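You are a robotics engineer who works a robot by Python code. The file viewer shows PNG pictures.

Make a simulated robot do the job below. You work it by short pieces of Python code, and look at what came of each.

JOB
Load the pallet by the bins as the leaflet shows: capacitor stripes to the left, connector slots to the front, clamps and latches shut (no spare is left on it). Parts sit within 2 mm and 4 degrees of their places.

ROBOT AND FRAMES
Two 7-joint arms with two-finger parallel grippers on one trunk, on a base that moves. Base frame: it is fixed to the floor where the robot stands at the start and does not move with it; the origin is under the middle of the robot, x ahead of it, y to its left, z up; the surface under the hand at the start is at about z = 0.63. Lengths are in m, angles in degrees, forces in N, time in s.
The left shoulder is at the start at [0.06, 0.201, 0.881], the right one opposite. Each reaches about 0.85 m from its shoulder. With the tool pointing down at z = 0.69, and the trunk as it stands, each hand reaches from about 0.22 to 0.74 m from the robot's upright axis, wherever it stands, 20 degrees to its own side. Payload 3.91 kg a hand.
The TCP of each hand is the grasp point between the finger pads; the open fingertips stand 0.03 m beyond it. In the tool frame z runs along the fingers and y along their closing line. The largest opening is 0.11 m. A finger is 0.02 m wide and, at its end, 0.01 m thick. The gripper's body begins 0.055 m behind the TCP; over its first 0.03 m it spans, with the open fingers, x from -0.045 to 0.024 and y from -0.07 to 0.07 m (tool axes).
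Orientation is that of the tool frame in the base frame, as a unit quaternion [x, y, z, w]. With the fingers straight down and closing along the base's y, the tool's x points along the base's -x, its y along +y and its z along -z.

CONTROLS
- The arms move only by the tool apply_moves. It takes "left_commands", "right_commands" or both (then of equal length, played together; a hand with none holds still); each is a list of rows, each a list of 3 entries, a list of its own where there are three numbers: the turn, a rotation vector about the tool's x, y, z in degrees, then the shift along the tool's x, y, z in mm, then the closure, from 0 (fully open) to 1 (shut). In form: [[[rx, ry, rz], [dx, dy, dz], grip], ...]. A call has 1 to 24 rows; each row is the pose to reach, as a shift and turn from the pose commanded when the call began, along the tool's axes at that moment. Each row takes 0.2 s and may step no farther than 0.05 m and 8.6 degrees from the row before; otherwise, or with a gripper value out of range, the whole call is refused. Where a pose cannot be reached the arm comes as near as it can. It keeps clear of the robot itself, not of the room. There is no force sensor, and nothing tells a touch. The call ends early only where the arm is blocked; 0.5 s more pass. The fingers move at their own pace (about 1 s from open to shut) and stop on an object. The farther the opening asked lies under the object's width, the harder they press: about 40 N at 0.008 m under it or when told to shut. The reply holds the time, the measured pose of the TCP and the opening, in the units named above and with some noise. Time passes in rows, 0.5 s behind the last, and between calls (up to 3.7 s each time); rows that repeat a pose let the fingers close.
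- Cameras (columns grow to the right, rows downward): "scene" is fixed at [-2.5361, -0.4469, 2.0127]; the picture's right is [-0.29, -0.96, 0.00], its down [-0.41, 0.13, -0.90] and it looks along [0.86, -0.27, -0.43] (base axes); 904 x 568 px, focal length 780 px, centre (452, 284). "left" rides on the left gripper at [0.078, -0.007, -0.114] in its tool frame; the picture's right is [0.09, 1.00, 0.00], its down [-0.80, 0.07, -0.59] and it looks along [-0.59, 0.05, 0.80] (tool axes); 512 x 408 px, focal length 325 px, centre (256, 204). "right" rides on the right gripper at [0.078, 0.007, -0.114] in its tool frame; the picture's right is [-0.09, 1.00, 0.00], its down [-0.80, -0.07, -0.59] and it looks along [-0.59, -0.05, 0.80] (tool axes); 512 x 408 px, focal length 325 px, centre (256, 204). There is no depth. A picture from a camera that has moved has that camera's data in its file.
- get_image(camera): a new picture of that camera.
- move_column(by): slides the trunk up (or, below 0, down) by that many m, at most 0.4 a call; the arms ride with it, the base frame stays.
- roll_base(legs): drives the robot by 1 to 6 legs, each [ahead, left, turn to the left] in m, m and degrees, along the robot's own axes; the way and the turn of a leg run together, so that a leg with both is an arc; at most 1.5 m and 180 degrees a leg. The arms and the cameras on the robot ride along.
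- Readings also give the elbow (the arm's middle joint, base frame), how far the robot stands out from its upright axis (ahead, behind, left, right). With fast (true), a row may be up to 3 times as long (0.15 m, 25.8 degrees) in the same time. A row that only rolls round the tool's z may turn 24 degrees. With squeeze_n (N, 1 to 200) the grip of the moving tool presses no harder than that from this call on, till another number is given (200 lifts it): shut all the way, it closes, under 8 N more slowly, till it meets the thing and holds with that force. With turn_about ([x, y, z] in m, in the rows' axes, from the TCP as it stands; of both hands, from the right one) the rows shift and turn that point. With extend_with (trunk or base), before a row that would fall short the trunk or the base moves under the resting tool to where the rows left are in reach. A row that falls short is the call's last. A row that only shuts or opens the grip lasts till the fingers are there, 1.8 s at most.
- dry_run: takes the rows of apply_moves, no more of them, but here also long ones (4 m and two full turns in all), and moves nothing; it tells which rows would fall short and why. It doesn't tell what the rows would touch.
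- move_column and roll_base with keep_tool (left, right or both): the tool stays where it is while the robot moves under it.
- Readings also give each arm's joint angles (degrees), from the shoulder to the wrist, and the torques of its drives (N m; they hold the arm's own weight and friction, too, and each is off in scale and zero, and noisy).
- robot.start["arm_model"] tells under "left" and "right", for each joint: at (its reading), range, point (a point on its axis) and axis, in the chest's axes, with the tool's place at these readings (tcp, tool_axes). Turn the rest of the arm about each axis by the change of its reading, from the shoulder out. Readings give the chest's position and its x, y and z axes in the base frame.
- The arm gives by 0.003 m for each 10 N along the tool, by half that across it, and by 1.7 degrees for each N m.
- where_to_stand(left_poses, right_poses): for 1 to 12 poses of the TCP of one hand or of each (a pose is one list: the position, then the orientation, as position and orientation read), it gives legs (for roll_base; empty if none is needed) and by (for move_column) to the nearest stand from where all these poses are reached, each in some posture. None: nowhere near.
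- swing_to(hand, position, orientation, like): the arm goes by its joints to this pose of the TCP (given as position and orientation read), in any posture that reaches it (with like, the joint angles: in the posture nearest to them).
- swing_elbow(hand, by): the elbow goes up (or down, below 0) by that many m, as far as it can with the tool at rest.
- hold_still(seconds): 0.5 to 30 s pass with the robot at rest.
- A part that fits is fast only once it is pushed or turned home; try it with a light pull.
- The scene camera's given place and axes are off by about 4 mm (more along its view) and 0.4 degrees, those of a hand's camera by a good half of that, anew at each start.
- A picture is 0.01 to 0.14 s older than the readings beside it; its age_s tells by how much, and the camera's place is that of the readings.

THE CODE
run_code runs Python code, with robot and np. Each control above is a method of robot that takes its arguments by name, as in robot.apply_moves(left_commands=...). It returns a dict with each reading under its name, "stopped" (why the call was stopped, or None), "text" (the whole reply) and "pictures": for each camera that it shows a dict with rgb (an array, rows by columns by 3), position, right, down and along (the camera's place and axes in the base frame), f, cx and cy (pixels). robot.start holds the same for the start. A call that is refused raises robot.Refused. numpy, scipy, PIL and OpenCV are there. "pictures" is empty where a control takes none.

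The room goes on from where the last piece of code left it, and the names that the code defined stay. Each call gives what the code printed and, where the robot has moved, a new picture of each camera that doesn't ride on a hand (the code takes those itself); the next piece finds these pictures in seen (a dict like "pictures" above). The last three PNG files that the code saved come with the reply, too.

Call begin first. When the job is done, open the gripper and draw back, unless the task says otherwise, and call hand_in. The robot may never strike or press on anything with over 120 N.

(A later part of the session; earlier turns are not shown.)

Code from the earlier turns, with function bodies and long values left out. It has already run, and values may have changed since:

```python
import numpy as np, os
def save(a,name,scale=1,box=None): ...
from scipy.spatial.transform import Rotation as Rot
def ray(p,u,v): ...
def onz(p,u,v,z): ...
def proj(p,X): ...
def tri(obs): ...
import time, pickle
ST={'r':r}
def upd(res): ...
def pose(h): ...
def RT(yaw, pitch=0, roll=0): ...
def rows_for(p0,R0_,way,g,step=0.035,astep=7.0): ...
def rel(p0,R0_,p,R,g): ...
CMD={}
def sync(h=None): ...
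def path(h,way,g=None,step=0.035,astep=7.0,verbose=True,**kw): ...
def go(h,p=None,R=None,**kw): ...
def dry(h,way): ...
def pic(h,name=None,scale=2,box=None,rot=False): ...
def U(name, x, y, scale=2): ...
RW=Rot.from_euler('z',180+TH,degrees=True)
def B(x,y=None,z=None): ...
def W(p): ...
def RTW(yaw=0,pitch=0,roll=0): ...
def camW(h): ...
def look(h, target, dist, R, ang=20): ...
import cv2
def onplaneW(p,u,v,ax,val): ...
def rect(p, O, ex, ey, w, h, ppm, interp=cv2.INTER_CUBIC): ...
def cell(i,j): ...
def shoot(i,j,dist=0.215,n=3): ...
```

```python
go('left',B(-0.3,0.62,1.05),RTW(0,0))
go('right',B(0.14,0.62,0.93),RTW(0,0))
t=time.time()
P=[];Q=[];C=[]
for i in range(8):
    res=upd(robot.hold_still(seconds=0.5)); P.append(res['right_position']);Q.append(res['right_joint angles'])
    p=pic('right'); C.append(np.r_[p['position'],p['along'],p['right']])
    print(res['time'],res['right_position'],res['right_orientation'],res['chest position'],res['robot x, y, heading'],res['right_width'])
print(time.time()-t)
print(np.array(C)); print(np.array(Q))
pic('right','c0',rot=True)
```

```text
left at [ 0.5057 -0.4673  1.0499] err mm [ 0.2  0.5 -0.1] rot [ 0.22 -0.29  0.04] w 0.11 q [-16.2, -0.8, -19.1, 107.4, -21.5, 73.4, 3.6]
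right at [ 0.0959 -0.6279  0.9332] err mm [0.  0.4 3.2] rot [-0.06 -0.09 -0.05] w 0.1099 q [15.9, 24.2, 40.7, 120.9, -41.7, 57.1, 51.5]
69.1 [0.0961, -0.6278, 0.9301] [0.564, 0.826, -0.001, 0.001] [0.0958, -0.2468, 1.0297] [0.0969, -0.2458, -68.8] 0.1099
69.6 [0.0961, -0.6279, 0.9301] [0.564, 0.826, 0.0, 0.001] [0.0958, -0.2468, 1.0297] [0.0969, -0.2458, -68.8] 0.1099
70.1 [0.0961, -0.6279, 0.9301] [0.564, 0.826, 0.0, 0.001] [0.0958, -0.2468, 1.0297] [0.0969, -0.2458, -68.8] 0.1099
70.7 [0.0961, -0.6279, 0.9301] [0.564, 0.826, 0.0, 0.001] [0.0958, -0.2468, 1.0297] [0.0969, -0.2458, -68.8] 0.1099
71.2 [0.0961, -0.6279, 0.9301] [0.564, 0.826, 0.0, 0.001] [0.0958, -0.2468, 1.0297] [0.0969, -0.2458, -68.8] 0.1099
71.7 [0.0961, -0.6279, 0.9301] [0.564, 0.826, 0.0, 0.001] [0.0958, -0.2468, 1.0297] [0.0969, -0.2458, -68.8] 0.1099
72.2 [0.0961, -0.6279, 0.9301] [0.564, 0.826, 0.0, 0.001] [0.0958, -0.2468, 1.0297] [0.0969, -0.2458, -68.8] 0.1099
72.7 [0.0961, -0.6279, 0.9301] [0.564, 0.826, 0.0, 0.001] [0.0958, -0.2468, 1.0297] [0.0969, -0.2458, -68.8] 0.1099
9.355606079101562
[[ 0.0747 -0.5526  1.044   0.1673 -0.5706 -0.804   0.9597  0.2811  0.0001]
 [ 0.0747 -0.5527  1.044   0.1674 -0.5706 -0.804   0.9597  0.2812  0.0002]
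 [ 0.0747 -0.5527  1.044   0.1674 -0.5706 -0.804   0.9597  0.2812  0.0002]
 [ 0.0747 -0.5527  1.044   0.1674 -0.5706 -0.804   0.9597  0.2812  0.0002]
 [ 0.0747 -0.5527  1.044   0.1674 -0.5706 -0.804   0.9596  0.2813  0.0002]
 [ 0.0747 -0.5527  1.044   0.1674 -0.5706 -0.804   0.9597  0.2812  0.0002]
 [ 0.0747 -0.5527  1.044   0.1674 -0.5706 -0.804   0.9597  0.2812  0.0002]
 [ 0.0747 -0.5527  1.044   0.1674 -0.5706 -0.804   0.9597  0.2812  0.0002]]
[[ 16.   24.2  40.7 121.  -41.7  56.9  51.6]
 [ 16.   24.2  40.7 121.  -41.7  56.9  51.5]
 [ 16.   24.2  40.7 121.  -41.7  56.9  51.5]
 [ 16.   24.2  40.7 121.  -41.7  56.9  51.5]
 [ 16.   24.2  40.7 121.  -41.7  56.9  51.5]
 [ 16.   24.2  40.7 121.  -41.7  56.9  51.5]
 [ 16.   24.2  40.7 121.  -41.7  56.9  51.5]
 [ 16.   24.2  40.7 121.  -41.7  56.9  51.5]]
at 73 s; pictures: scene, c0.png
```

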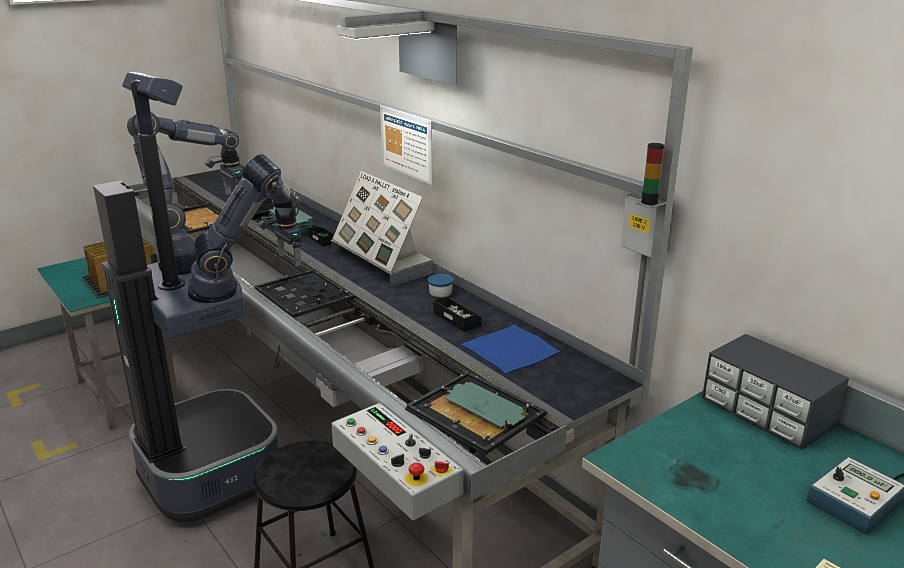

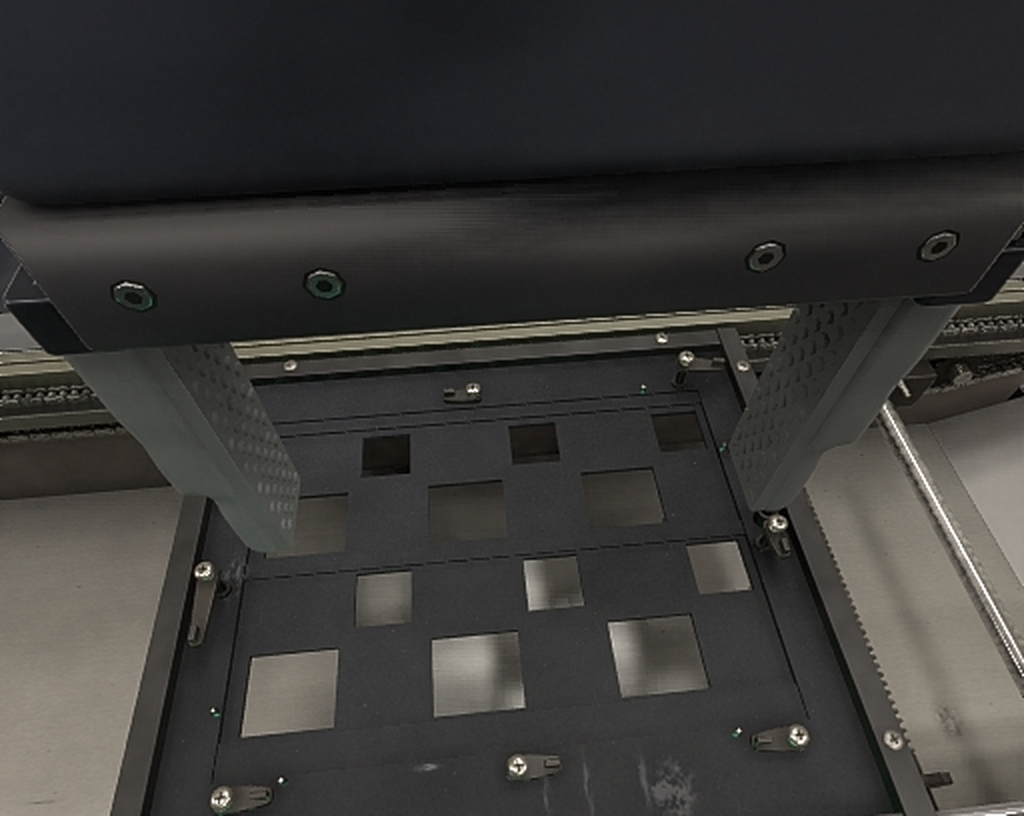

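```python
def settle(t=0.5): return upd(robot.hold_still(seconds=t))
def snap(h,n=1,wait=0.5):
    if wait: settle(wait)
    ps=[pic(h) for i in range(n)]
    p=dict(ps[-1]); 
    if n>1: p['rgb']=np.mean([q['rgb'] for q in ps],0).round().astype(np.uint8)
    p['h']=h; p['tcp']=pose(h); p['w']=ST['r'][h+'_width']; p['q']=ST['r'][h+'_joint angles']
    return p
PC=np.array([0.135,0.675,0.75])
VR=[]
for (dx,dy,dist,yaw,pit,rol) in [(0,0,0.36,0,-18,0),(-0.07,-0.05,0.24,0,-18,0),(0.07,-0.05,0.24,0,-18,0),(0.07,0.06,0.24,0,-18,0),(-0.07,0.06,0.24,0,-18,0),(0,0,0.3,45,-5,0),(0,0,0.3,90,-5,0),(0,0,0.3,-45,0,0),(0,0,0.3,-80,0,0),(0,0,0.32,0,20,0),(0,0,0.3,0,0,-20)]:
    R=RTW(yaw,pit,rol)
    go('right',look('right',B(PC+[dx,dy,0]),dist,R,20),R,verbose=False)
    VR.append(snap('right',2,1.0)); print(W(VR[-1]['tcp'][0]),VR[-1]['q'])
def gam(a,g=0.6): return np.clip((np.asarray(a)/255.)**g*255,0,255)
def top(p,c,w,h,ppm): return rect(p,B(c),B(1,0,0),B(0,1,0),w,h,ppm)
save(gam(top(VR[0],PC,0.36,0.32,3000)),'t0.png')
save(gam(top(VR[1],PC+[-0.07,-0.05,0],0.2,0.17,5500)),'t1.png')
save(gam(top(VR[3],PC+[0.07,0.06,0],0.2,0.17,5500)),'t2.png')
```

```text
[0.141  0.7021 0.9795] [12.0, 39.7, 39.3, 87.9, -32.8, 88.4, 38.3]
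[0.0712 0.6552 0.8578] [6.5, 51.7, 35.2, 100.2, -40.0, 68.7, 52.9]
[0.2095 0.6541 0.8579] [24.5, 41.7, 33.2, 105.0, -41.7, 68.6, 34.9]
[0.2111 0.7643 0.8579] [18.3, 54.2, 31.5, 78.0, -42.3, 80.7, 27.1]
[0.0715 0.7657 0.8578] [3.5, 62.3, 33.1, 73.1, -40.8, 81.3, 41.0]
[0.1466 0.6724 0.9198] [18.8, 36.8, 45.1, 108.6, -49.5, 69.0, 7.9]
[0.1444 0.6819 0.9219] [22.8, 40.7, 53.0, 108.7, -57.3, 72.5, -31.9]
[0.1207 0.652  0.9195] [5.8, 29.6, 30.1, 114.4, -40.9, 55.7, 95.2]
[0.1114 0.6637 0.9187] [-1.1, 30.1, 23.0, 111.9, -37.5, 54.7, 127.9]
[0.1416 0.5807 0.9151] [3.7, 12.6, 30.2, 142.0, -66.5, 35.2, 80.5]
[0.0841 0.6507 0.9112] [-9.6, 42.4, 29.5, 107.7, -52.9, 74.9, 70.4]
at 104 s; pictures: scene, t0.png, t1.png, t2.png
```

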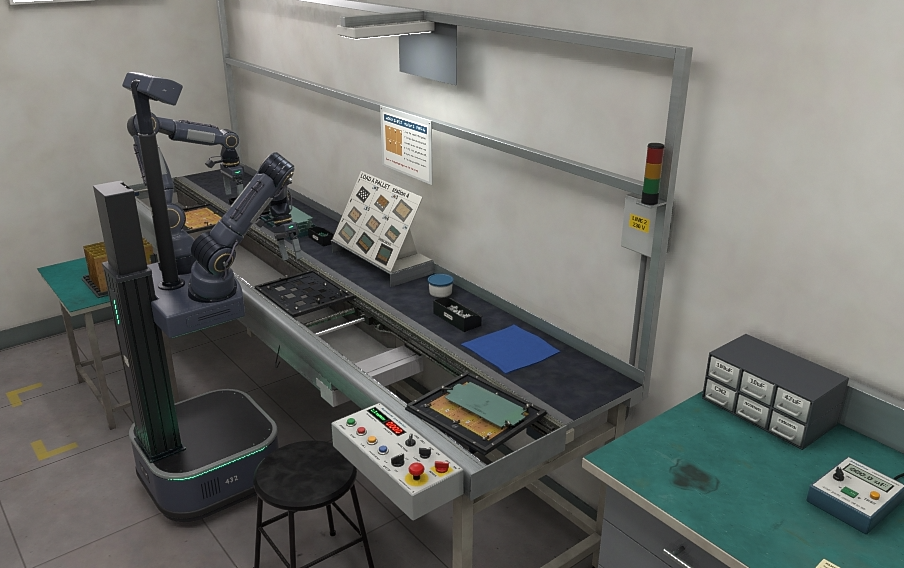

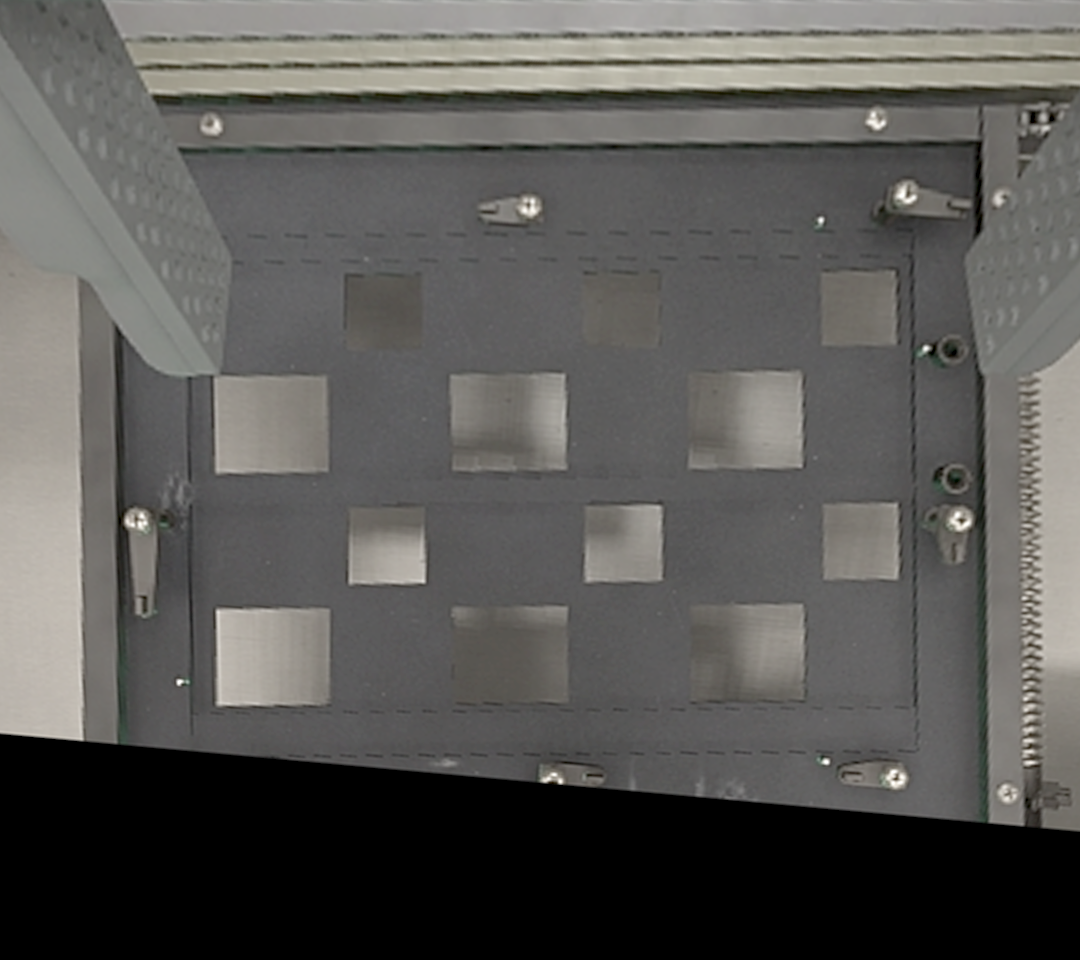

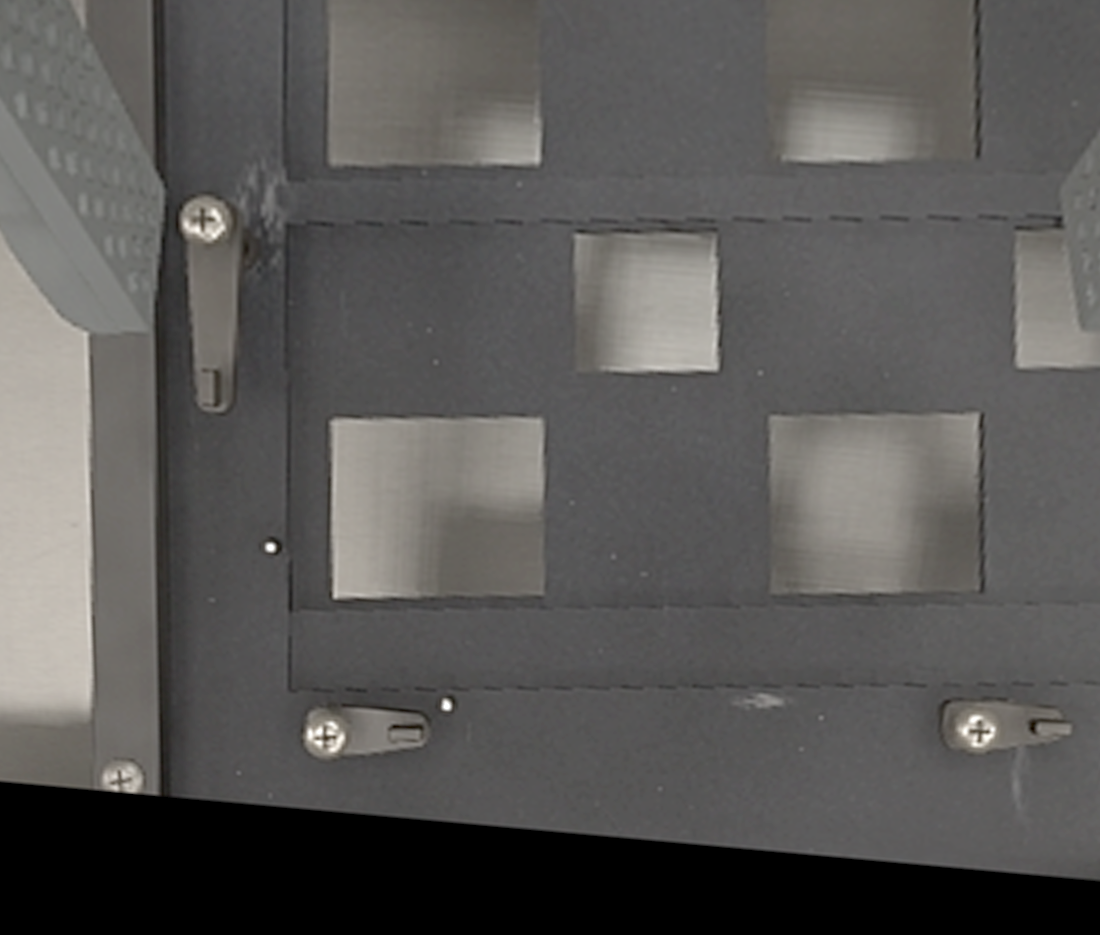

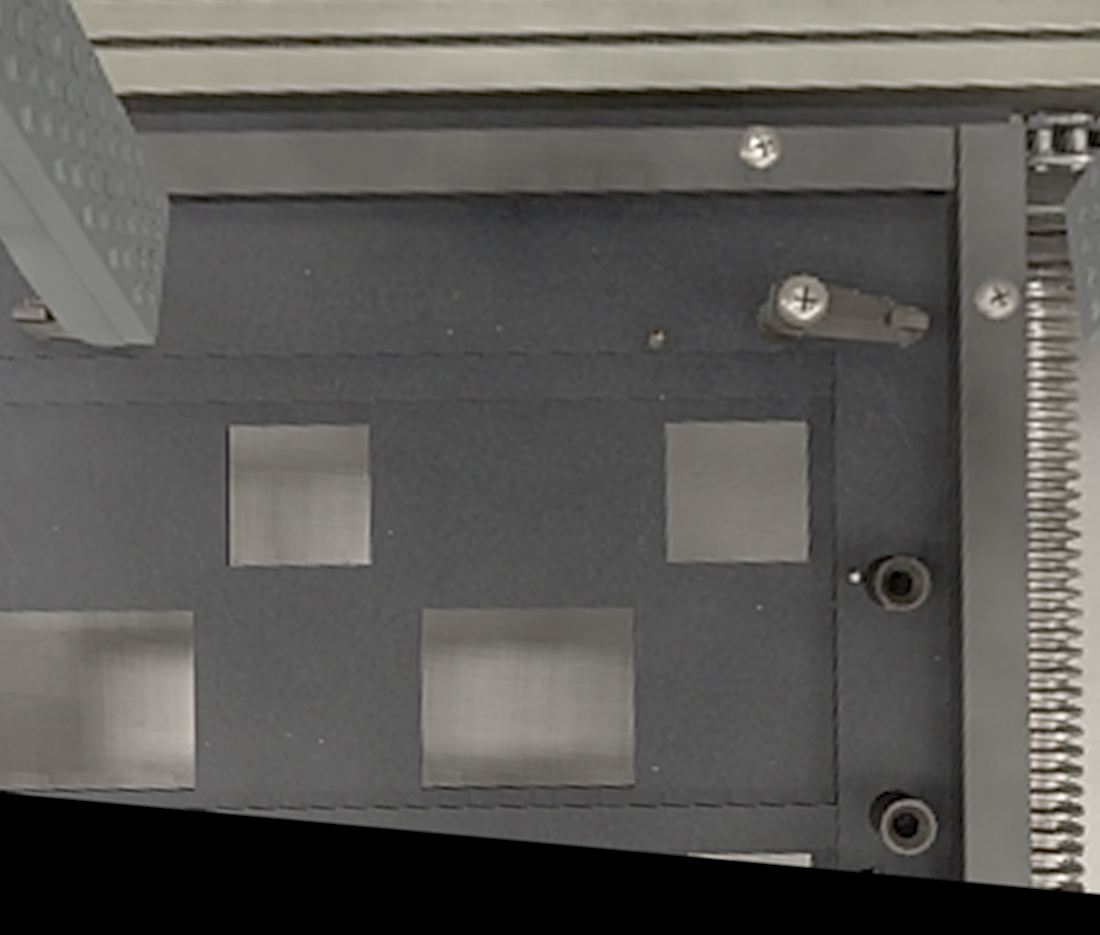

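```python
from scipy.optimize import least_squares
from scipy import ndimage as ndi
def gray(p): return p['rgb'].astype(float).mean(2)
def camR(p):
    M=np.array([p['right'],p['down'],p['along']]).T
    return Rot.from_matrix(M)
# nominal camera in tool frame
for h,p in (('right',VR[0]),('right',VR[5]),('right',VR[9])):
    t,R=p['tcp']; print(R.inv().apply(p['position']-t),(R.inv()*camR(p)).as_matrix().T.ravel())
# finger/body mask for right camera
def occl(h,u,v):
    x=(512-u)*2;y=(408-v)*2
    if h=='right':
        polys=[[(0,0),(1024,0),(1024,310),(960,320),(870,450),(790,520),(745,520),(720,450),(785,315),(245,355),(310,475),(300,560),(240,560),(170,500),(50,370),(0,360)]]
    else:
        polys=[[(0,0),(1024,0),(1024,360),(950,370),(850,495),(780,552),(730,552),(720,470),(790,340),(255,305),(320,440),(298,512),(245,512),(180,445),(80,300),(0,300)]]
    return any(cv2.pointPolygonTest(np.array(q,np.float32),(float(x),float(y)),False)>=0 for q in polys)
def t2w(px,py,c,w,h,ppm): return np.array([c[0]+(px-w*ppm/2)/ppm,c[1]-(py-h*ppm/2)/ppm,c[2]])
seeds=dict(sBL=(211,124),sBR=(877,118),sRB=(1003,197),sRF=(1008,793),cB=(529,206),lBR=(906,192),lR=(959,519),lL=(137,520),cFM=(553,776),cFR=(896,777),pL=(182,682),pFR=(825,760),pB=(821,220),pR=(925,350))
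seeds={k:(VR[0],t2w(*v,PC,0.36,0.32,3000)) for k,v in seeds.items()}
for k,v in dict(cFL=(325,735),pFL=(447,705),sLF=(122,779)).items(): seeds[k]=(VR[1],t2w(*v,PC+[-0.07,-0.05,0],0.2,0.17,5500))
GS=[ndi.gaussian_filter(gray(p),1.5) for p in VR]
PT={}
for k,(p,X) in seeds.items():
    o=np.array(p['position']);X=B(X);best=None
    for z in np.arange(0.74,0.79,0.0005):
        Y=o+(X-o)*(z-o[2])/(X[2]-o[2]);s=[]
        for q,g in zip(VR,GS):
            u,v=proj(q,Y)
            if 3<u<508 and 3<v<400 and not occl('right',u,v): s.append(min(g[int(v),int(u)],120))
        if best is None or np.mean(s)>best[0]: best=(np.mean(s),Y)
    PT[k]=best[1]; print(k,W(best[1]),round(best[0]))
```

```text
[ 0.0786  0.0067 -0.1118] [-0.0868  0.9962  0.0023 -0.7986 -0.0682 -0.598  -0.5956 -0.0538  0.8015]
[ 0.0758  0.0091 -0.1134] [-0.0872  0.9962  0.0014 -0.8009 -0.0693 -0.5948 -0.5924 -0.053   0.8039]
[ 0.0777  0.0086 -0.1134] [-0.0898  0.996  -0.0013 -0.801  -0.073  -0.5942 -0.5919 -0.0523  0.8043]
sBL [0.03   0.788  0.7655] 98
sBR [0.2423 0.7898 0.766 ] 94
sRB [0.2763 0.7603 0.7805] 82
sRF [0.2856 0.5739 0.7625] 111
cB [0.1315 0.7613 0.7675] 90
lBR [0.2465 0.7617 0.781 ] 93
lR [0.2624 0.6621 0.7815] 102
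lL [0.0126 0.6618 0.782 ] 106
cFM [0.1392 0.5797 0.764 ] 87
cFR [0.2494 0.5791 0.763 ] 106
pL [0.0284 0.6135 0.7885] 64
pFR [0.2275 0.5838 0.7595] 58
pB [0.2258 0.7586 0.761 ] 51
pR [0.2576 0.7159 0.766 ] 40
cFL [0.0275 0.58   0.771 ] 116
pFL [0.0488 0.5873 0.786 ] 76
sLF [-0.0068  0.5723  0.769 ] 115
at 104 s; pictures: none, as the robot has not moved
```

```python
views=[(0,0,0.36,0,-18,0),(-0.07,-0.05,0.24,0,-18,0),(0.07,-0.05,0.24,0,-18,0),(0.07,0.06,0.24,0,-18,0),(-0.07,0.06,0.24,0,-18,0),(0,0,0.3,45,-5,0),(0,0,0.3,90,-5,0),(0,0,0.3,-45,0,0),(0,0,0.3,-80,0,0),(0,0,0.32,0,20,0),(0,0,0.3,0,0,-20)]
for p,(dx,dy,dist,yaw,pit,rol) in zip(VR,views):
    R=RTW(yaw,pit,rol); t=look('right',B(PC+[dx,dy,0]),dist,R,20); p['cmd']=(t,R)
    tm,Rm=p['tcp']
    print('cam in meas',np.round(Rm.inv().apply(p['position']-tm)*1000,1),'cam in cmd',np.round(R.inv().apply(p['position']-t)*1000,1),'meas-cmd',np.round(W(tm-t)*1000,1),np.round(W((Rm*R.inv()).as_rotvec(degrees=True)),2),p['age_s'])
ims=[]
for i in (0,5,6,7,9,10):
    a=gam(VR[i]['rgb']).astype(np.uint8).copy()
    for k,X in PT.items():
        u,v=proj(VR[i],X); cv2.circle(a,(int(u),int(v)),6,(255,0,0),1)
    ims.append(a[:260][::-1,::-1])
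save(np.vstack([np.hstack(ims[0:2]),np.hstack(ims[2:4]),np.hstack(ims[4:6])]),'m.png',1.5)
```

```text
cam in meas [  78.6    6.7 -111.8] cam in cmd [  78.     7.1 -114.7] meas-cmd [-1.   0.7  2.2] [-0.33  0.29 -0.15] 0.05
cam in meas [  76.5    7.9 -114. ] cam in cmd [  76.5    8.6 -114.8] meas-cmd [-0.8 -0.4  0.5] [-0.28  0.05 -0.04] 0.046
cam in meas [  76.3    6.7 -113.4] cam in cmd [  77.3    8.9 -113.9] meas-cmd [-2.5 -1.4  0.6] [-0.25  0.19 -0.23] 0.042
cam in meas [  77.3    7.5 -113.7] cam in cmd [  78.5    8.2 -114. ] meas-cmd [-0.9 -1.3  0.6] [-0.1   0.16 -0.22] 0.037
cam in meas [  77.9    7.6 -114.8] cam in cmd [  77.7    8.2 -115.4] meas-cmd [-0.5  0.1  0.5] [-0.13 -0.   -0.2 ] 0.049
cam in meas [  75.8    9.1 -113.4] cam in cmd [  76.2   10.2 -113.7] meas-cmd [-0.3 -0.6  0.4] [ 0.05  0.06 -0.44] 0.027
cam in meas [  76.4    6.7 -113.2] cam in cmd [  76.7    6.1 -115.3] meas-cmd [-0.5 -0.1  2.5] [-0.31  0.28  0.04] 0.038
cam in meas [  76.4    7.3 -112.9] cam in cmd [  77.7    8.5 -114.8] meas-cmd [-1.8 -0.6  1.6] [-0.25  0.07 -0.07] 0.045
cam in meas [  78.2    5.  -114.2] cam in cmd [  79.     5.4 -114.9] meas-cmd [-0.6 -0.1  0.8] [-0.13 -0.1  -0.08] 0.04
cam in meas [  77.7    8.6 -113.4] cam in cmd [  78.1    9.2 -114.3] meas-cmd [-0.4 -0.9  0.4] [-0.16  0.2  -0.26] 0.049
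cam in meas [  77.5    7.4 -116.3] cam in cmd [  77.4    7.3 -117.2] meas-cmd [-0.   0.3  1. ] [ 0.14  0.01 -0.11] 0.043
at 104 s; pictures: m.png
```

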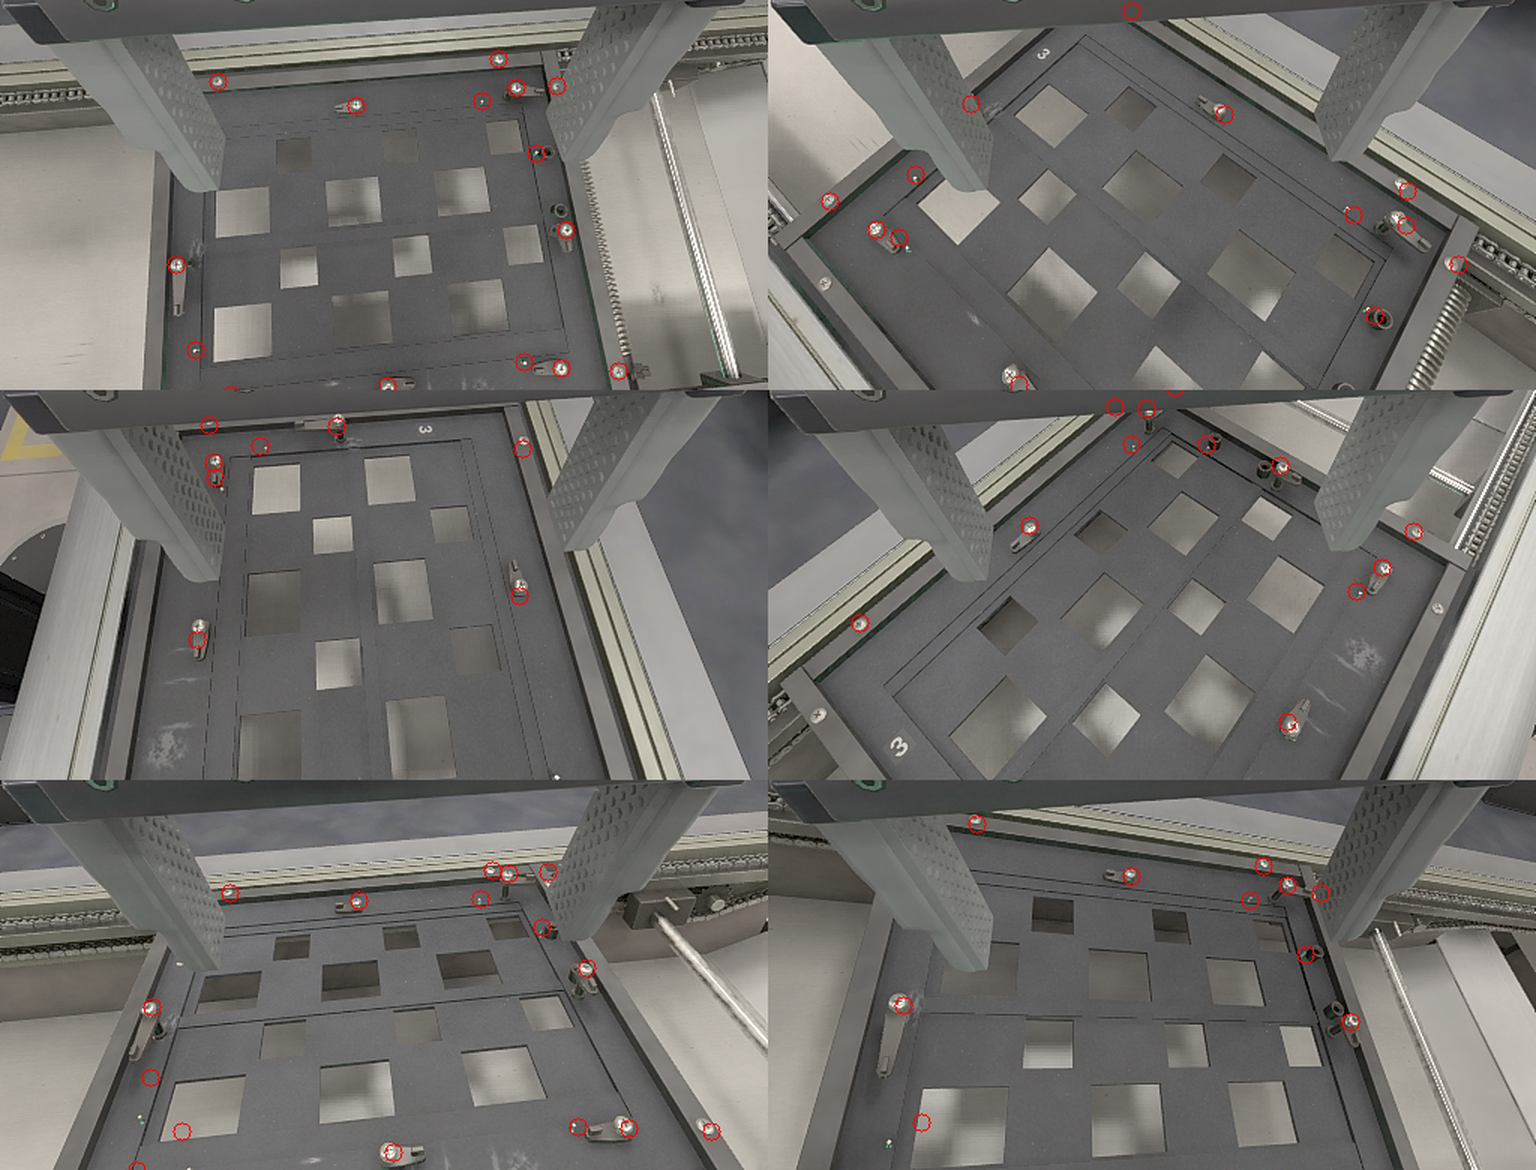

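```python
def blob(p,u,v,rad,search=9,thr=0.45):
    g=p.setdefault('g',gray(p))
    r=int(search+rad+3); iu,iv=int(round(u)),int(round(v))
    if iu-r<-search or iv-r<-search or iu+r>512+search or iv+r>408: return None
    u0,v0=max(iu-r,0),max(iv-r,0)
    sub=g[v0:iv+r+1,u0:iu+r+1]
    dog=ndi.gaussian_filter(sub,max(rad*0.55,0.7))-ndi.gaussian_filter(sub,max(rad*1.5,2))
    yy,xx=np.mgrid[:sub.shape[0],:sub.shape[1]]
    m=np.hypot(xx+u0+.5-u,yy+v0+.5-v)<=search
    if not m.any(): return None
    i=np.argmax(np.where(m,dog,-1e9)); cy,cx=np.unravel_index(i,sub.shape)
    if dog[cy,cx]<8: return None
    cy=float(cy);cx=float(cx)
    for it in range(4):
        d=np.hypot(xx-cx,yy-cy); ring=(d>rad+1)&(d<rad+3); ins=d<=rad+1
        bg=np.median(sub[ring]); hi=np.percentile(sub[d<=max(rad,1.2)],70)
        w=np.clip((sub-bg)/(hi-bg+1e-6)-0.25,0,0.4)*ins
        if w.sum()<=0: return None
        cx=(w*xx).sum()/w.sum(); cy=(w*yy).sum()/w.sum()
    if cx+u0<rad+1 or cy+v0<rad+1 or cx+u0>510-rad: return None
    return np.array([cx+u0+.5,cy+v0+.5])
def mkcam(p,pos,R):
    M=R.as_matrix(); q=dict(p); q.update(position=np.array(pos),right=M[:,0],down=M[:,1],along=M[:,2]); return q
# reset heights by class
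for k,(p,X) in seeds.items():
    z={'s':0.760,'c':0.762,'l':0.777,'p':0.759}[k[0]]
    o=np.array(p['position']);X=B(X);PT[k]=o+(X-o)*(z-o[2])/(X[2]-o[2])
def detect(views,PT,search):
    obs=[]
    for i,p in enumerate(views):
        for k,X in PT.items():
            u,v=proj(p,X); dist=(X-p['position'])@p['along']
            if not(2<u<510 and 2<v<400) or any(occl(p['h'],u+a,v+b) for a,b in((0,0),(5,5),(-5,5))): continue
            b=blob(p,u,v,(0.0012 if k[0]=='p' else 0.0039)*p['f']/dist,search if k[0]!='p' else min(search,5))
            if b is not None: obs.append((i,k,b))
    return obs
def BA(views,raw,PT,obs,sp=0.001,sr=0.2,fix=False):
    keys=list(PT); n=len(views)
    def unpack(x):
        cams=[mkcam(raw[i],raw[i]['position']+x[6*i:6*i+3]*1e-3,Rot.from_rotvec(x[6*i+3:6*i+6],degrees=True)*camR(raw[i])) for i in range(n)]
        pts={k:PT[k]+x[6*n+3*j:6*n+3*j+3]*1e-3*(0 if fix else 1) for j,k in enumerate(keys)}
        return cams,pts
    def f(x):
        cams,pts=unpack(x)
        r=[(proj(cams[i],pts[k])-b)/0.3 for i,k,b in obs]
        pr=x[:6*n].reshape(n,6)/np.array([sp*1e3]*3+[sr]*3)
        return np.r_[np.concatenate(r),pr.ravel(),x[6*n:]*0.01]
    sol=least_squares(f,np.zeros(6*n+3*len(keys)),loss='soft_l1')
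    cams,pts=unpack(sol.x); res=np.array([proj(cams[i],pts[k])-b for i,k,b in obs])
    print('n',len(obs),'median',np.median(np.linalg.norm(res,axis=1)),'max',np.abs(res).max())
    return cams,pts,res
cams=VR
for srch in (9,4,3):
    obs=detect(cams,PT,srch); cams,PT,res=BA(cams,VR,PT,obs,0.0015,0.25)
for k in PT: print(k,W(PT[k]),sum(o[1]==k for o in obs))
for c,p in zip(cams,VR):
    t,R=p['cmd'];tm,Rm=p['tcp']
    print('vs read',np.round(camR(p).inv().apply(c['position']-p['position'])*1000,1),np.round((camR(p).inv()*camR(c)).as_rotvec(degrees=True),2),'in cmd',np.round(R.inv().apply(c['position']-t)*1000,1),'in meas',np.round(Rm.inv().apply(c['position']-tm)*1000,1))
```

```text
n 85 median 0.17912292733337462 max 11.352197630881022
n 88 median 0.16443632847312564 max 2.110330961309927
n 88 median 0.15455882429581083 max 2.1152598073622357
sBL [0.0292 0.7861 0.7702] 5
sBR [0.2391 0.7881 0.7688] 7
sRB [0.2786 0.7624 0.7696] 2
sRF [0.2799 0.5749 0.7696] 5
cB [0.1291 0.7606 0.7694] 8
lBR [0.2435 0.7603 0.7832] 5
lR [0.2596 0.6615 0.7835] 6
lL [0.0107 0.6616 0.7832] 4
cFM [0.1364 0.5791 0.7696] 7
cFR [0.2445 0.5798 0.7697] 5
pL [0.017  0.6098 0.7649] 5
pFR [0.2238 0.5841 0.765 ] 6
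pB [0.2225 0.7569 0.7647] 8
pR [0.256  0.7161 0.7642] 8
cFL [0.027  0.5781 0.7688] 3
pFL [0.0472 0.5827 0.7644] 3
sLF [-0.0122  0.5696  0.762 ] 1
vs read [ 1.4  0.3 -0.5] [0.09 0.11 0.14] in cmd [  77.9    8.5 -115.2] in meas [  78.5    8.1 -112.4]
vs read [ 0.  -0.7 -0.7] [ 0.12 -0.05  0.03] in cmd [  77.4    8.7 -114.9] in meas [  77.5    8.  -114.2]
vs read [ 0.3  0.2 -1. ] [ 0.01  0.1  -0.04] in cmd [  77.7    9.2 -114.8] in meas [  76.7    7.  -114.4]
vs read [0.6 0.  0.5] [-0.04  0.03  0.13] in cmd [  78.2    8.8 -113.6] in meas [  77.     8.1 -113.3]
vs read [-0.1 -0.7 -0.3] [ 0.02 -0.12  0.09] in cmd [  78.4    8.2 -115.2] in meas [  78.7    7.5 -114.6]
vs read [-1.1 -1.6 -1.4] [0.06 0.03 0.01] in cmd [  78.3    9.3 -113.8] in meas [  78.     8.2 -113.6]
vs read [ 1.7 -2.5 -1.4] [0.06 0.04 0.01] in cmd [  79.4    8.  -114.9] in meas [  79.1    8.6 -112.8]
vs read [1.5 1.2 0.6] [0.1  0.08 0.05] in cmd [  76.2    9.9 -115. ] in meas [  74.9    8.7 -113.1]
vs read [ 3.6 -0.   0.6] [-0.1   0.19 -0.02] in cmd [  78.3    9.  -114.3] in meas [  77.5    8.6 -113.7]
vs read [0.2 0.4 0.4] [-0.14  0.1  -0.1 ] in cmd [  77.5    9.3 -114.2] in meas [  77.2    8.7 -113.3]
vs read [ 0.6 -2.3  2. ] [-0.08  0.05 -0.07] in cmd [  78.     7.9 -114.2] in meas [  78.1    8.  -113.4]
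at 104 s; pictures: none, as the robot has not moved
```

```python
def RA(z,x):  # tool orientation from W-frame tool z and (approx) tool x
    z=np.array(z,float);z/=np.linalg.norm(z);x=np.array(x,float);x-=z*(x@z);x/=np.linalg.norm(x)
    return RW*Rot.from_matrix(np.array([x,np.cross(z,x),z]).T)
go('right',B(0.25,0.62,1.0),RTW(0,0),verbose=False)
go('left',B(-0.12,0.66,1.0),RTW(0,0))
Rv=RA((-1,0,-0.35),(0,0,-1))
p=look('right',B(-0.12,0.64,1.07),0.33,Rv,20); print(W(p))
dry('right',[(B(0.2,0.62,1.05),RTW(90,20)),(p,Rv)])
```

```text
left at [ 0.353  -0.568   0.9992] err mm [ 0.5  2.7 -0.8] rot [ 0.12 -0.22  0.11] w 0.11 q [-30.9, 18.7, -11.1, 107.5, -17.4, 62.5, 29.7]
[0.0766 0.647  1.1019]
every row is in reach
at 109 s; pictures: scene
```

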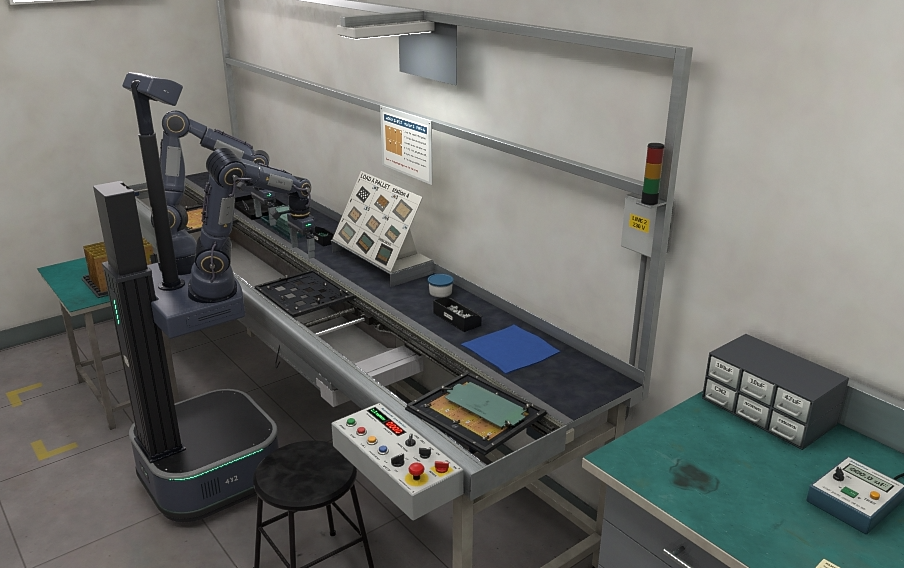

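```python
path('right',[(B(0.2,0.62,1.05),RTW(90,20)),(p+B(0.02,0,0),Rv)])
G1=snap('right',2); G1['other']=pose('left')
t,R=CMD['left']
def grid(a,ppm,step=0.01):
    a=np.ascontiguousarray(np.asarray(a).astype(np.uint8)).copy();H,Wd=a.shape[:2]
    o=a.copy()
    for i in range(-40,41):
        x=int(round(Wd/2+i*step*ppm));y=int(round(H/2+i*step*ppm))
        c=(255,0,0) if i==0 else (255,255,0)
        cv2.line(o,(x,0),(x,H),c,1);cv2.line(o,(0,y),(Wd,y),c,1)
    return cv2.addWeighted(a,0.72,o,0.28,0)
save(grid(gam(rect(G1,t+R.apply([0,0,-0.06]),R.apply([-1,0,0]),R.apply([0,0,-1]),0.26,0.24,4000)),4000),'g1.png')
go('left',None,RTW(90,0),g=0.8)
G2=snap('right',2); G2['other']=pose('left');t,R=CMD['left']
save(grid(gam(rect(G2,t+R.apply([0,0,-0.06]),R.apply([0,-1,0]),R.apply([0,0,-1]),0.26,0.24,4000)),4000),'g2.png')
```

```text
right at [ 0.1449 -0.6375  1.1038] err mm [-1.2  0.1  1.9] rot [ 0.12 -0.21  0.  ] w 0.1099 q [36.9, 12.8, 35.5, 112.0, 47.6, 68.6, -114.8]
left at [ 0.3521 -0.5683  0.9986] err mm [-0.4  2.4 -1.4] rot [ 0.31 -0.41  0.16] w 0.0215 q [-43.5, 20.2, -26.3, 107.4, -12.0, 61.4, 114.9]
at 118 s; pictures: scene, g1.png, g2.png
```

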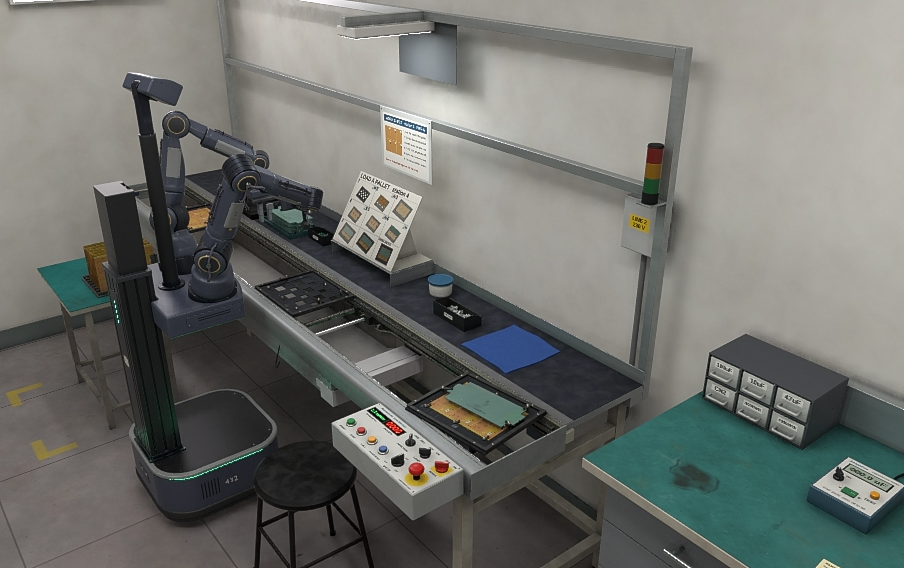

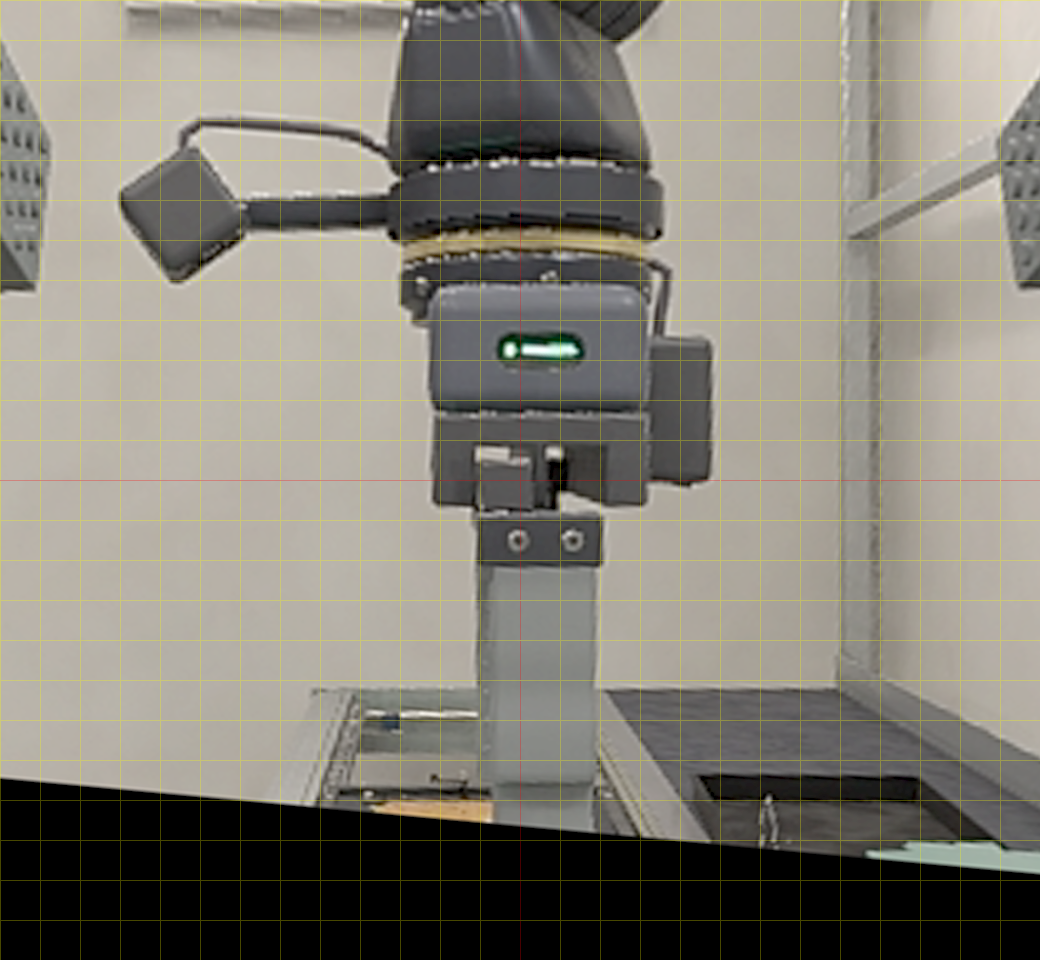

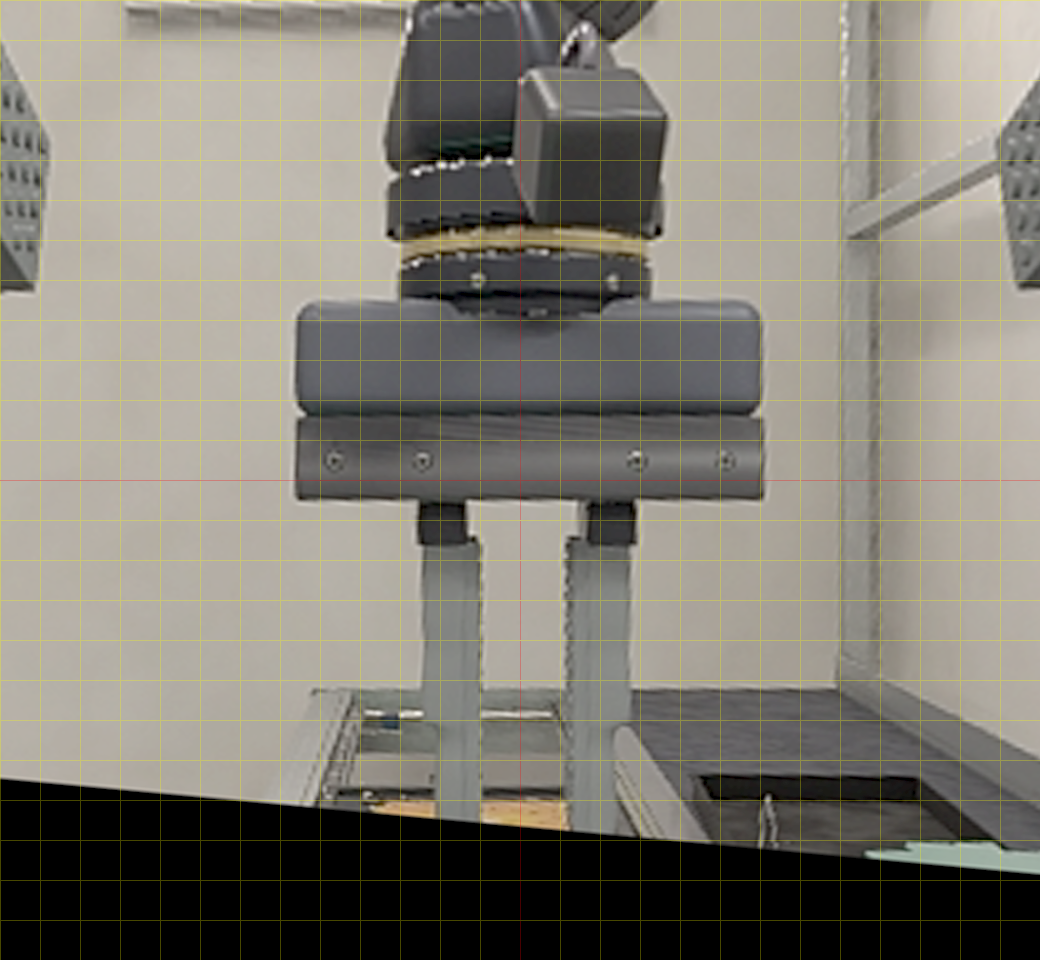

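```python
go('left',B(-0.02,0.645,1.11),RTW(90,0),g=0.93,verbose=False) if False else None
go('left',B(-0.06,0.645,1.10),RTW(90,0),g=0.93)
G3=snap('right',3,1.0); t,R=pose('left')
save(grid(gam(rect(G3,t+R.apply([0,0,0.0]),R.apply([0,-1,0]),R.apply([0,0,-1]),0.1,0.1,9000)),9000),'g1.png')
go('left',None,RTW(20,0))
go('left',None,RTW(0,0))
G4=snap('right',3,1.0); t,R=pose('left')
save(grid(gam(rect(G4,t+R.apply([0,0,0.0]),R.apply([-1,0,0]),R.apply([0,0,-1]),0.1,0.1,9000)),9000),'g2.png')
p=snap('left',3);save(gam(p['rgb'])[::-1,::-1],'g3.png',5,(156,140,356,320))
```

```text
left at [ 0.2908 -0.5757  1.0981] err mm [-0.4  2.9 -1.9] rot [-0.18 -0.27 -0.08] w 0.0073 q [-52.9, 17.7, -22.2, 94.4, -10.9, 79.6, 124.1]
left at [ 0.2916 -0.5763  1.0991] err mm [ 0.4  2.3 -0.9] rot [ 0.06 -0.15 -0.07] w 0.0073 q [-43.9, 17.2, -11.0, 93.9, -13.7, 80.7, 56.8]
left at [ 0.2904 -0.5769  1.0985] err mm [-0.8  1.7 -1.5] rot [-0.06 -0.09 -0.3 ] w 0.0073 q [-41.5, 16.9, -7.8, 94.4, -14.6, 80.3, 37.5]
at 125 s; pictures: scene, g1.png, g2.png, g3.png
```

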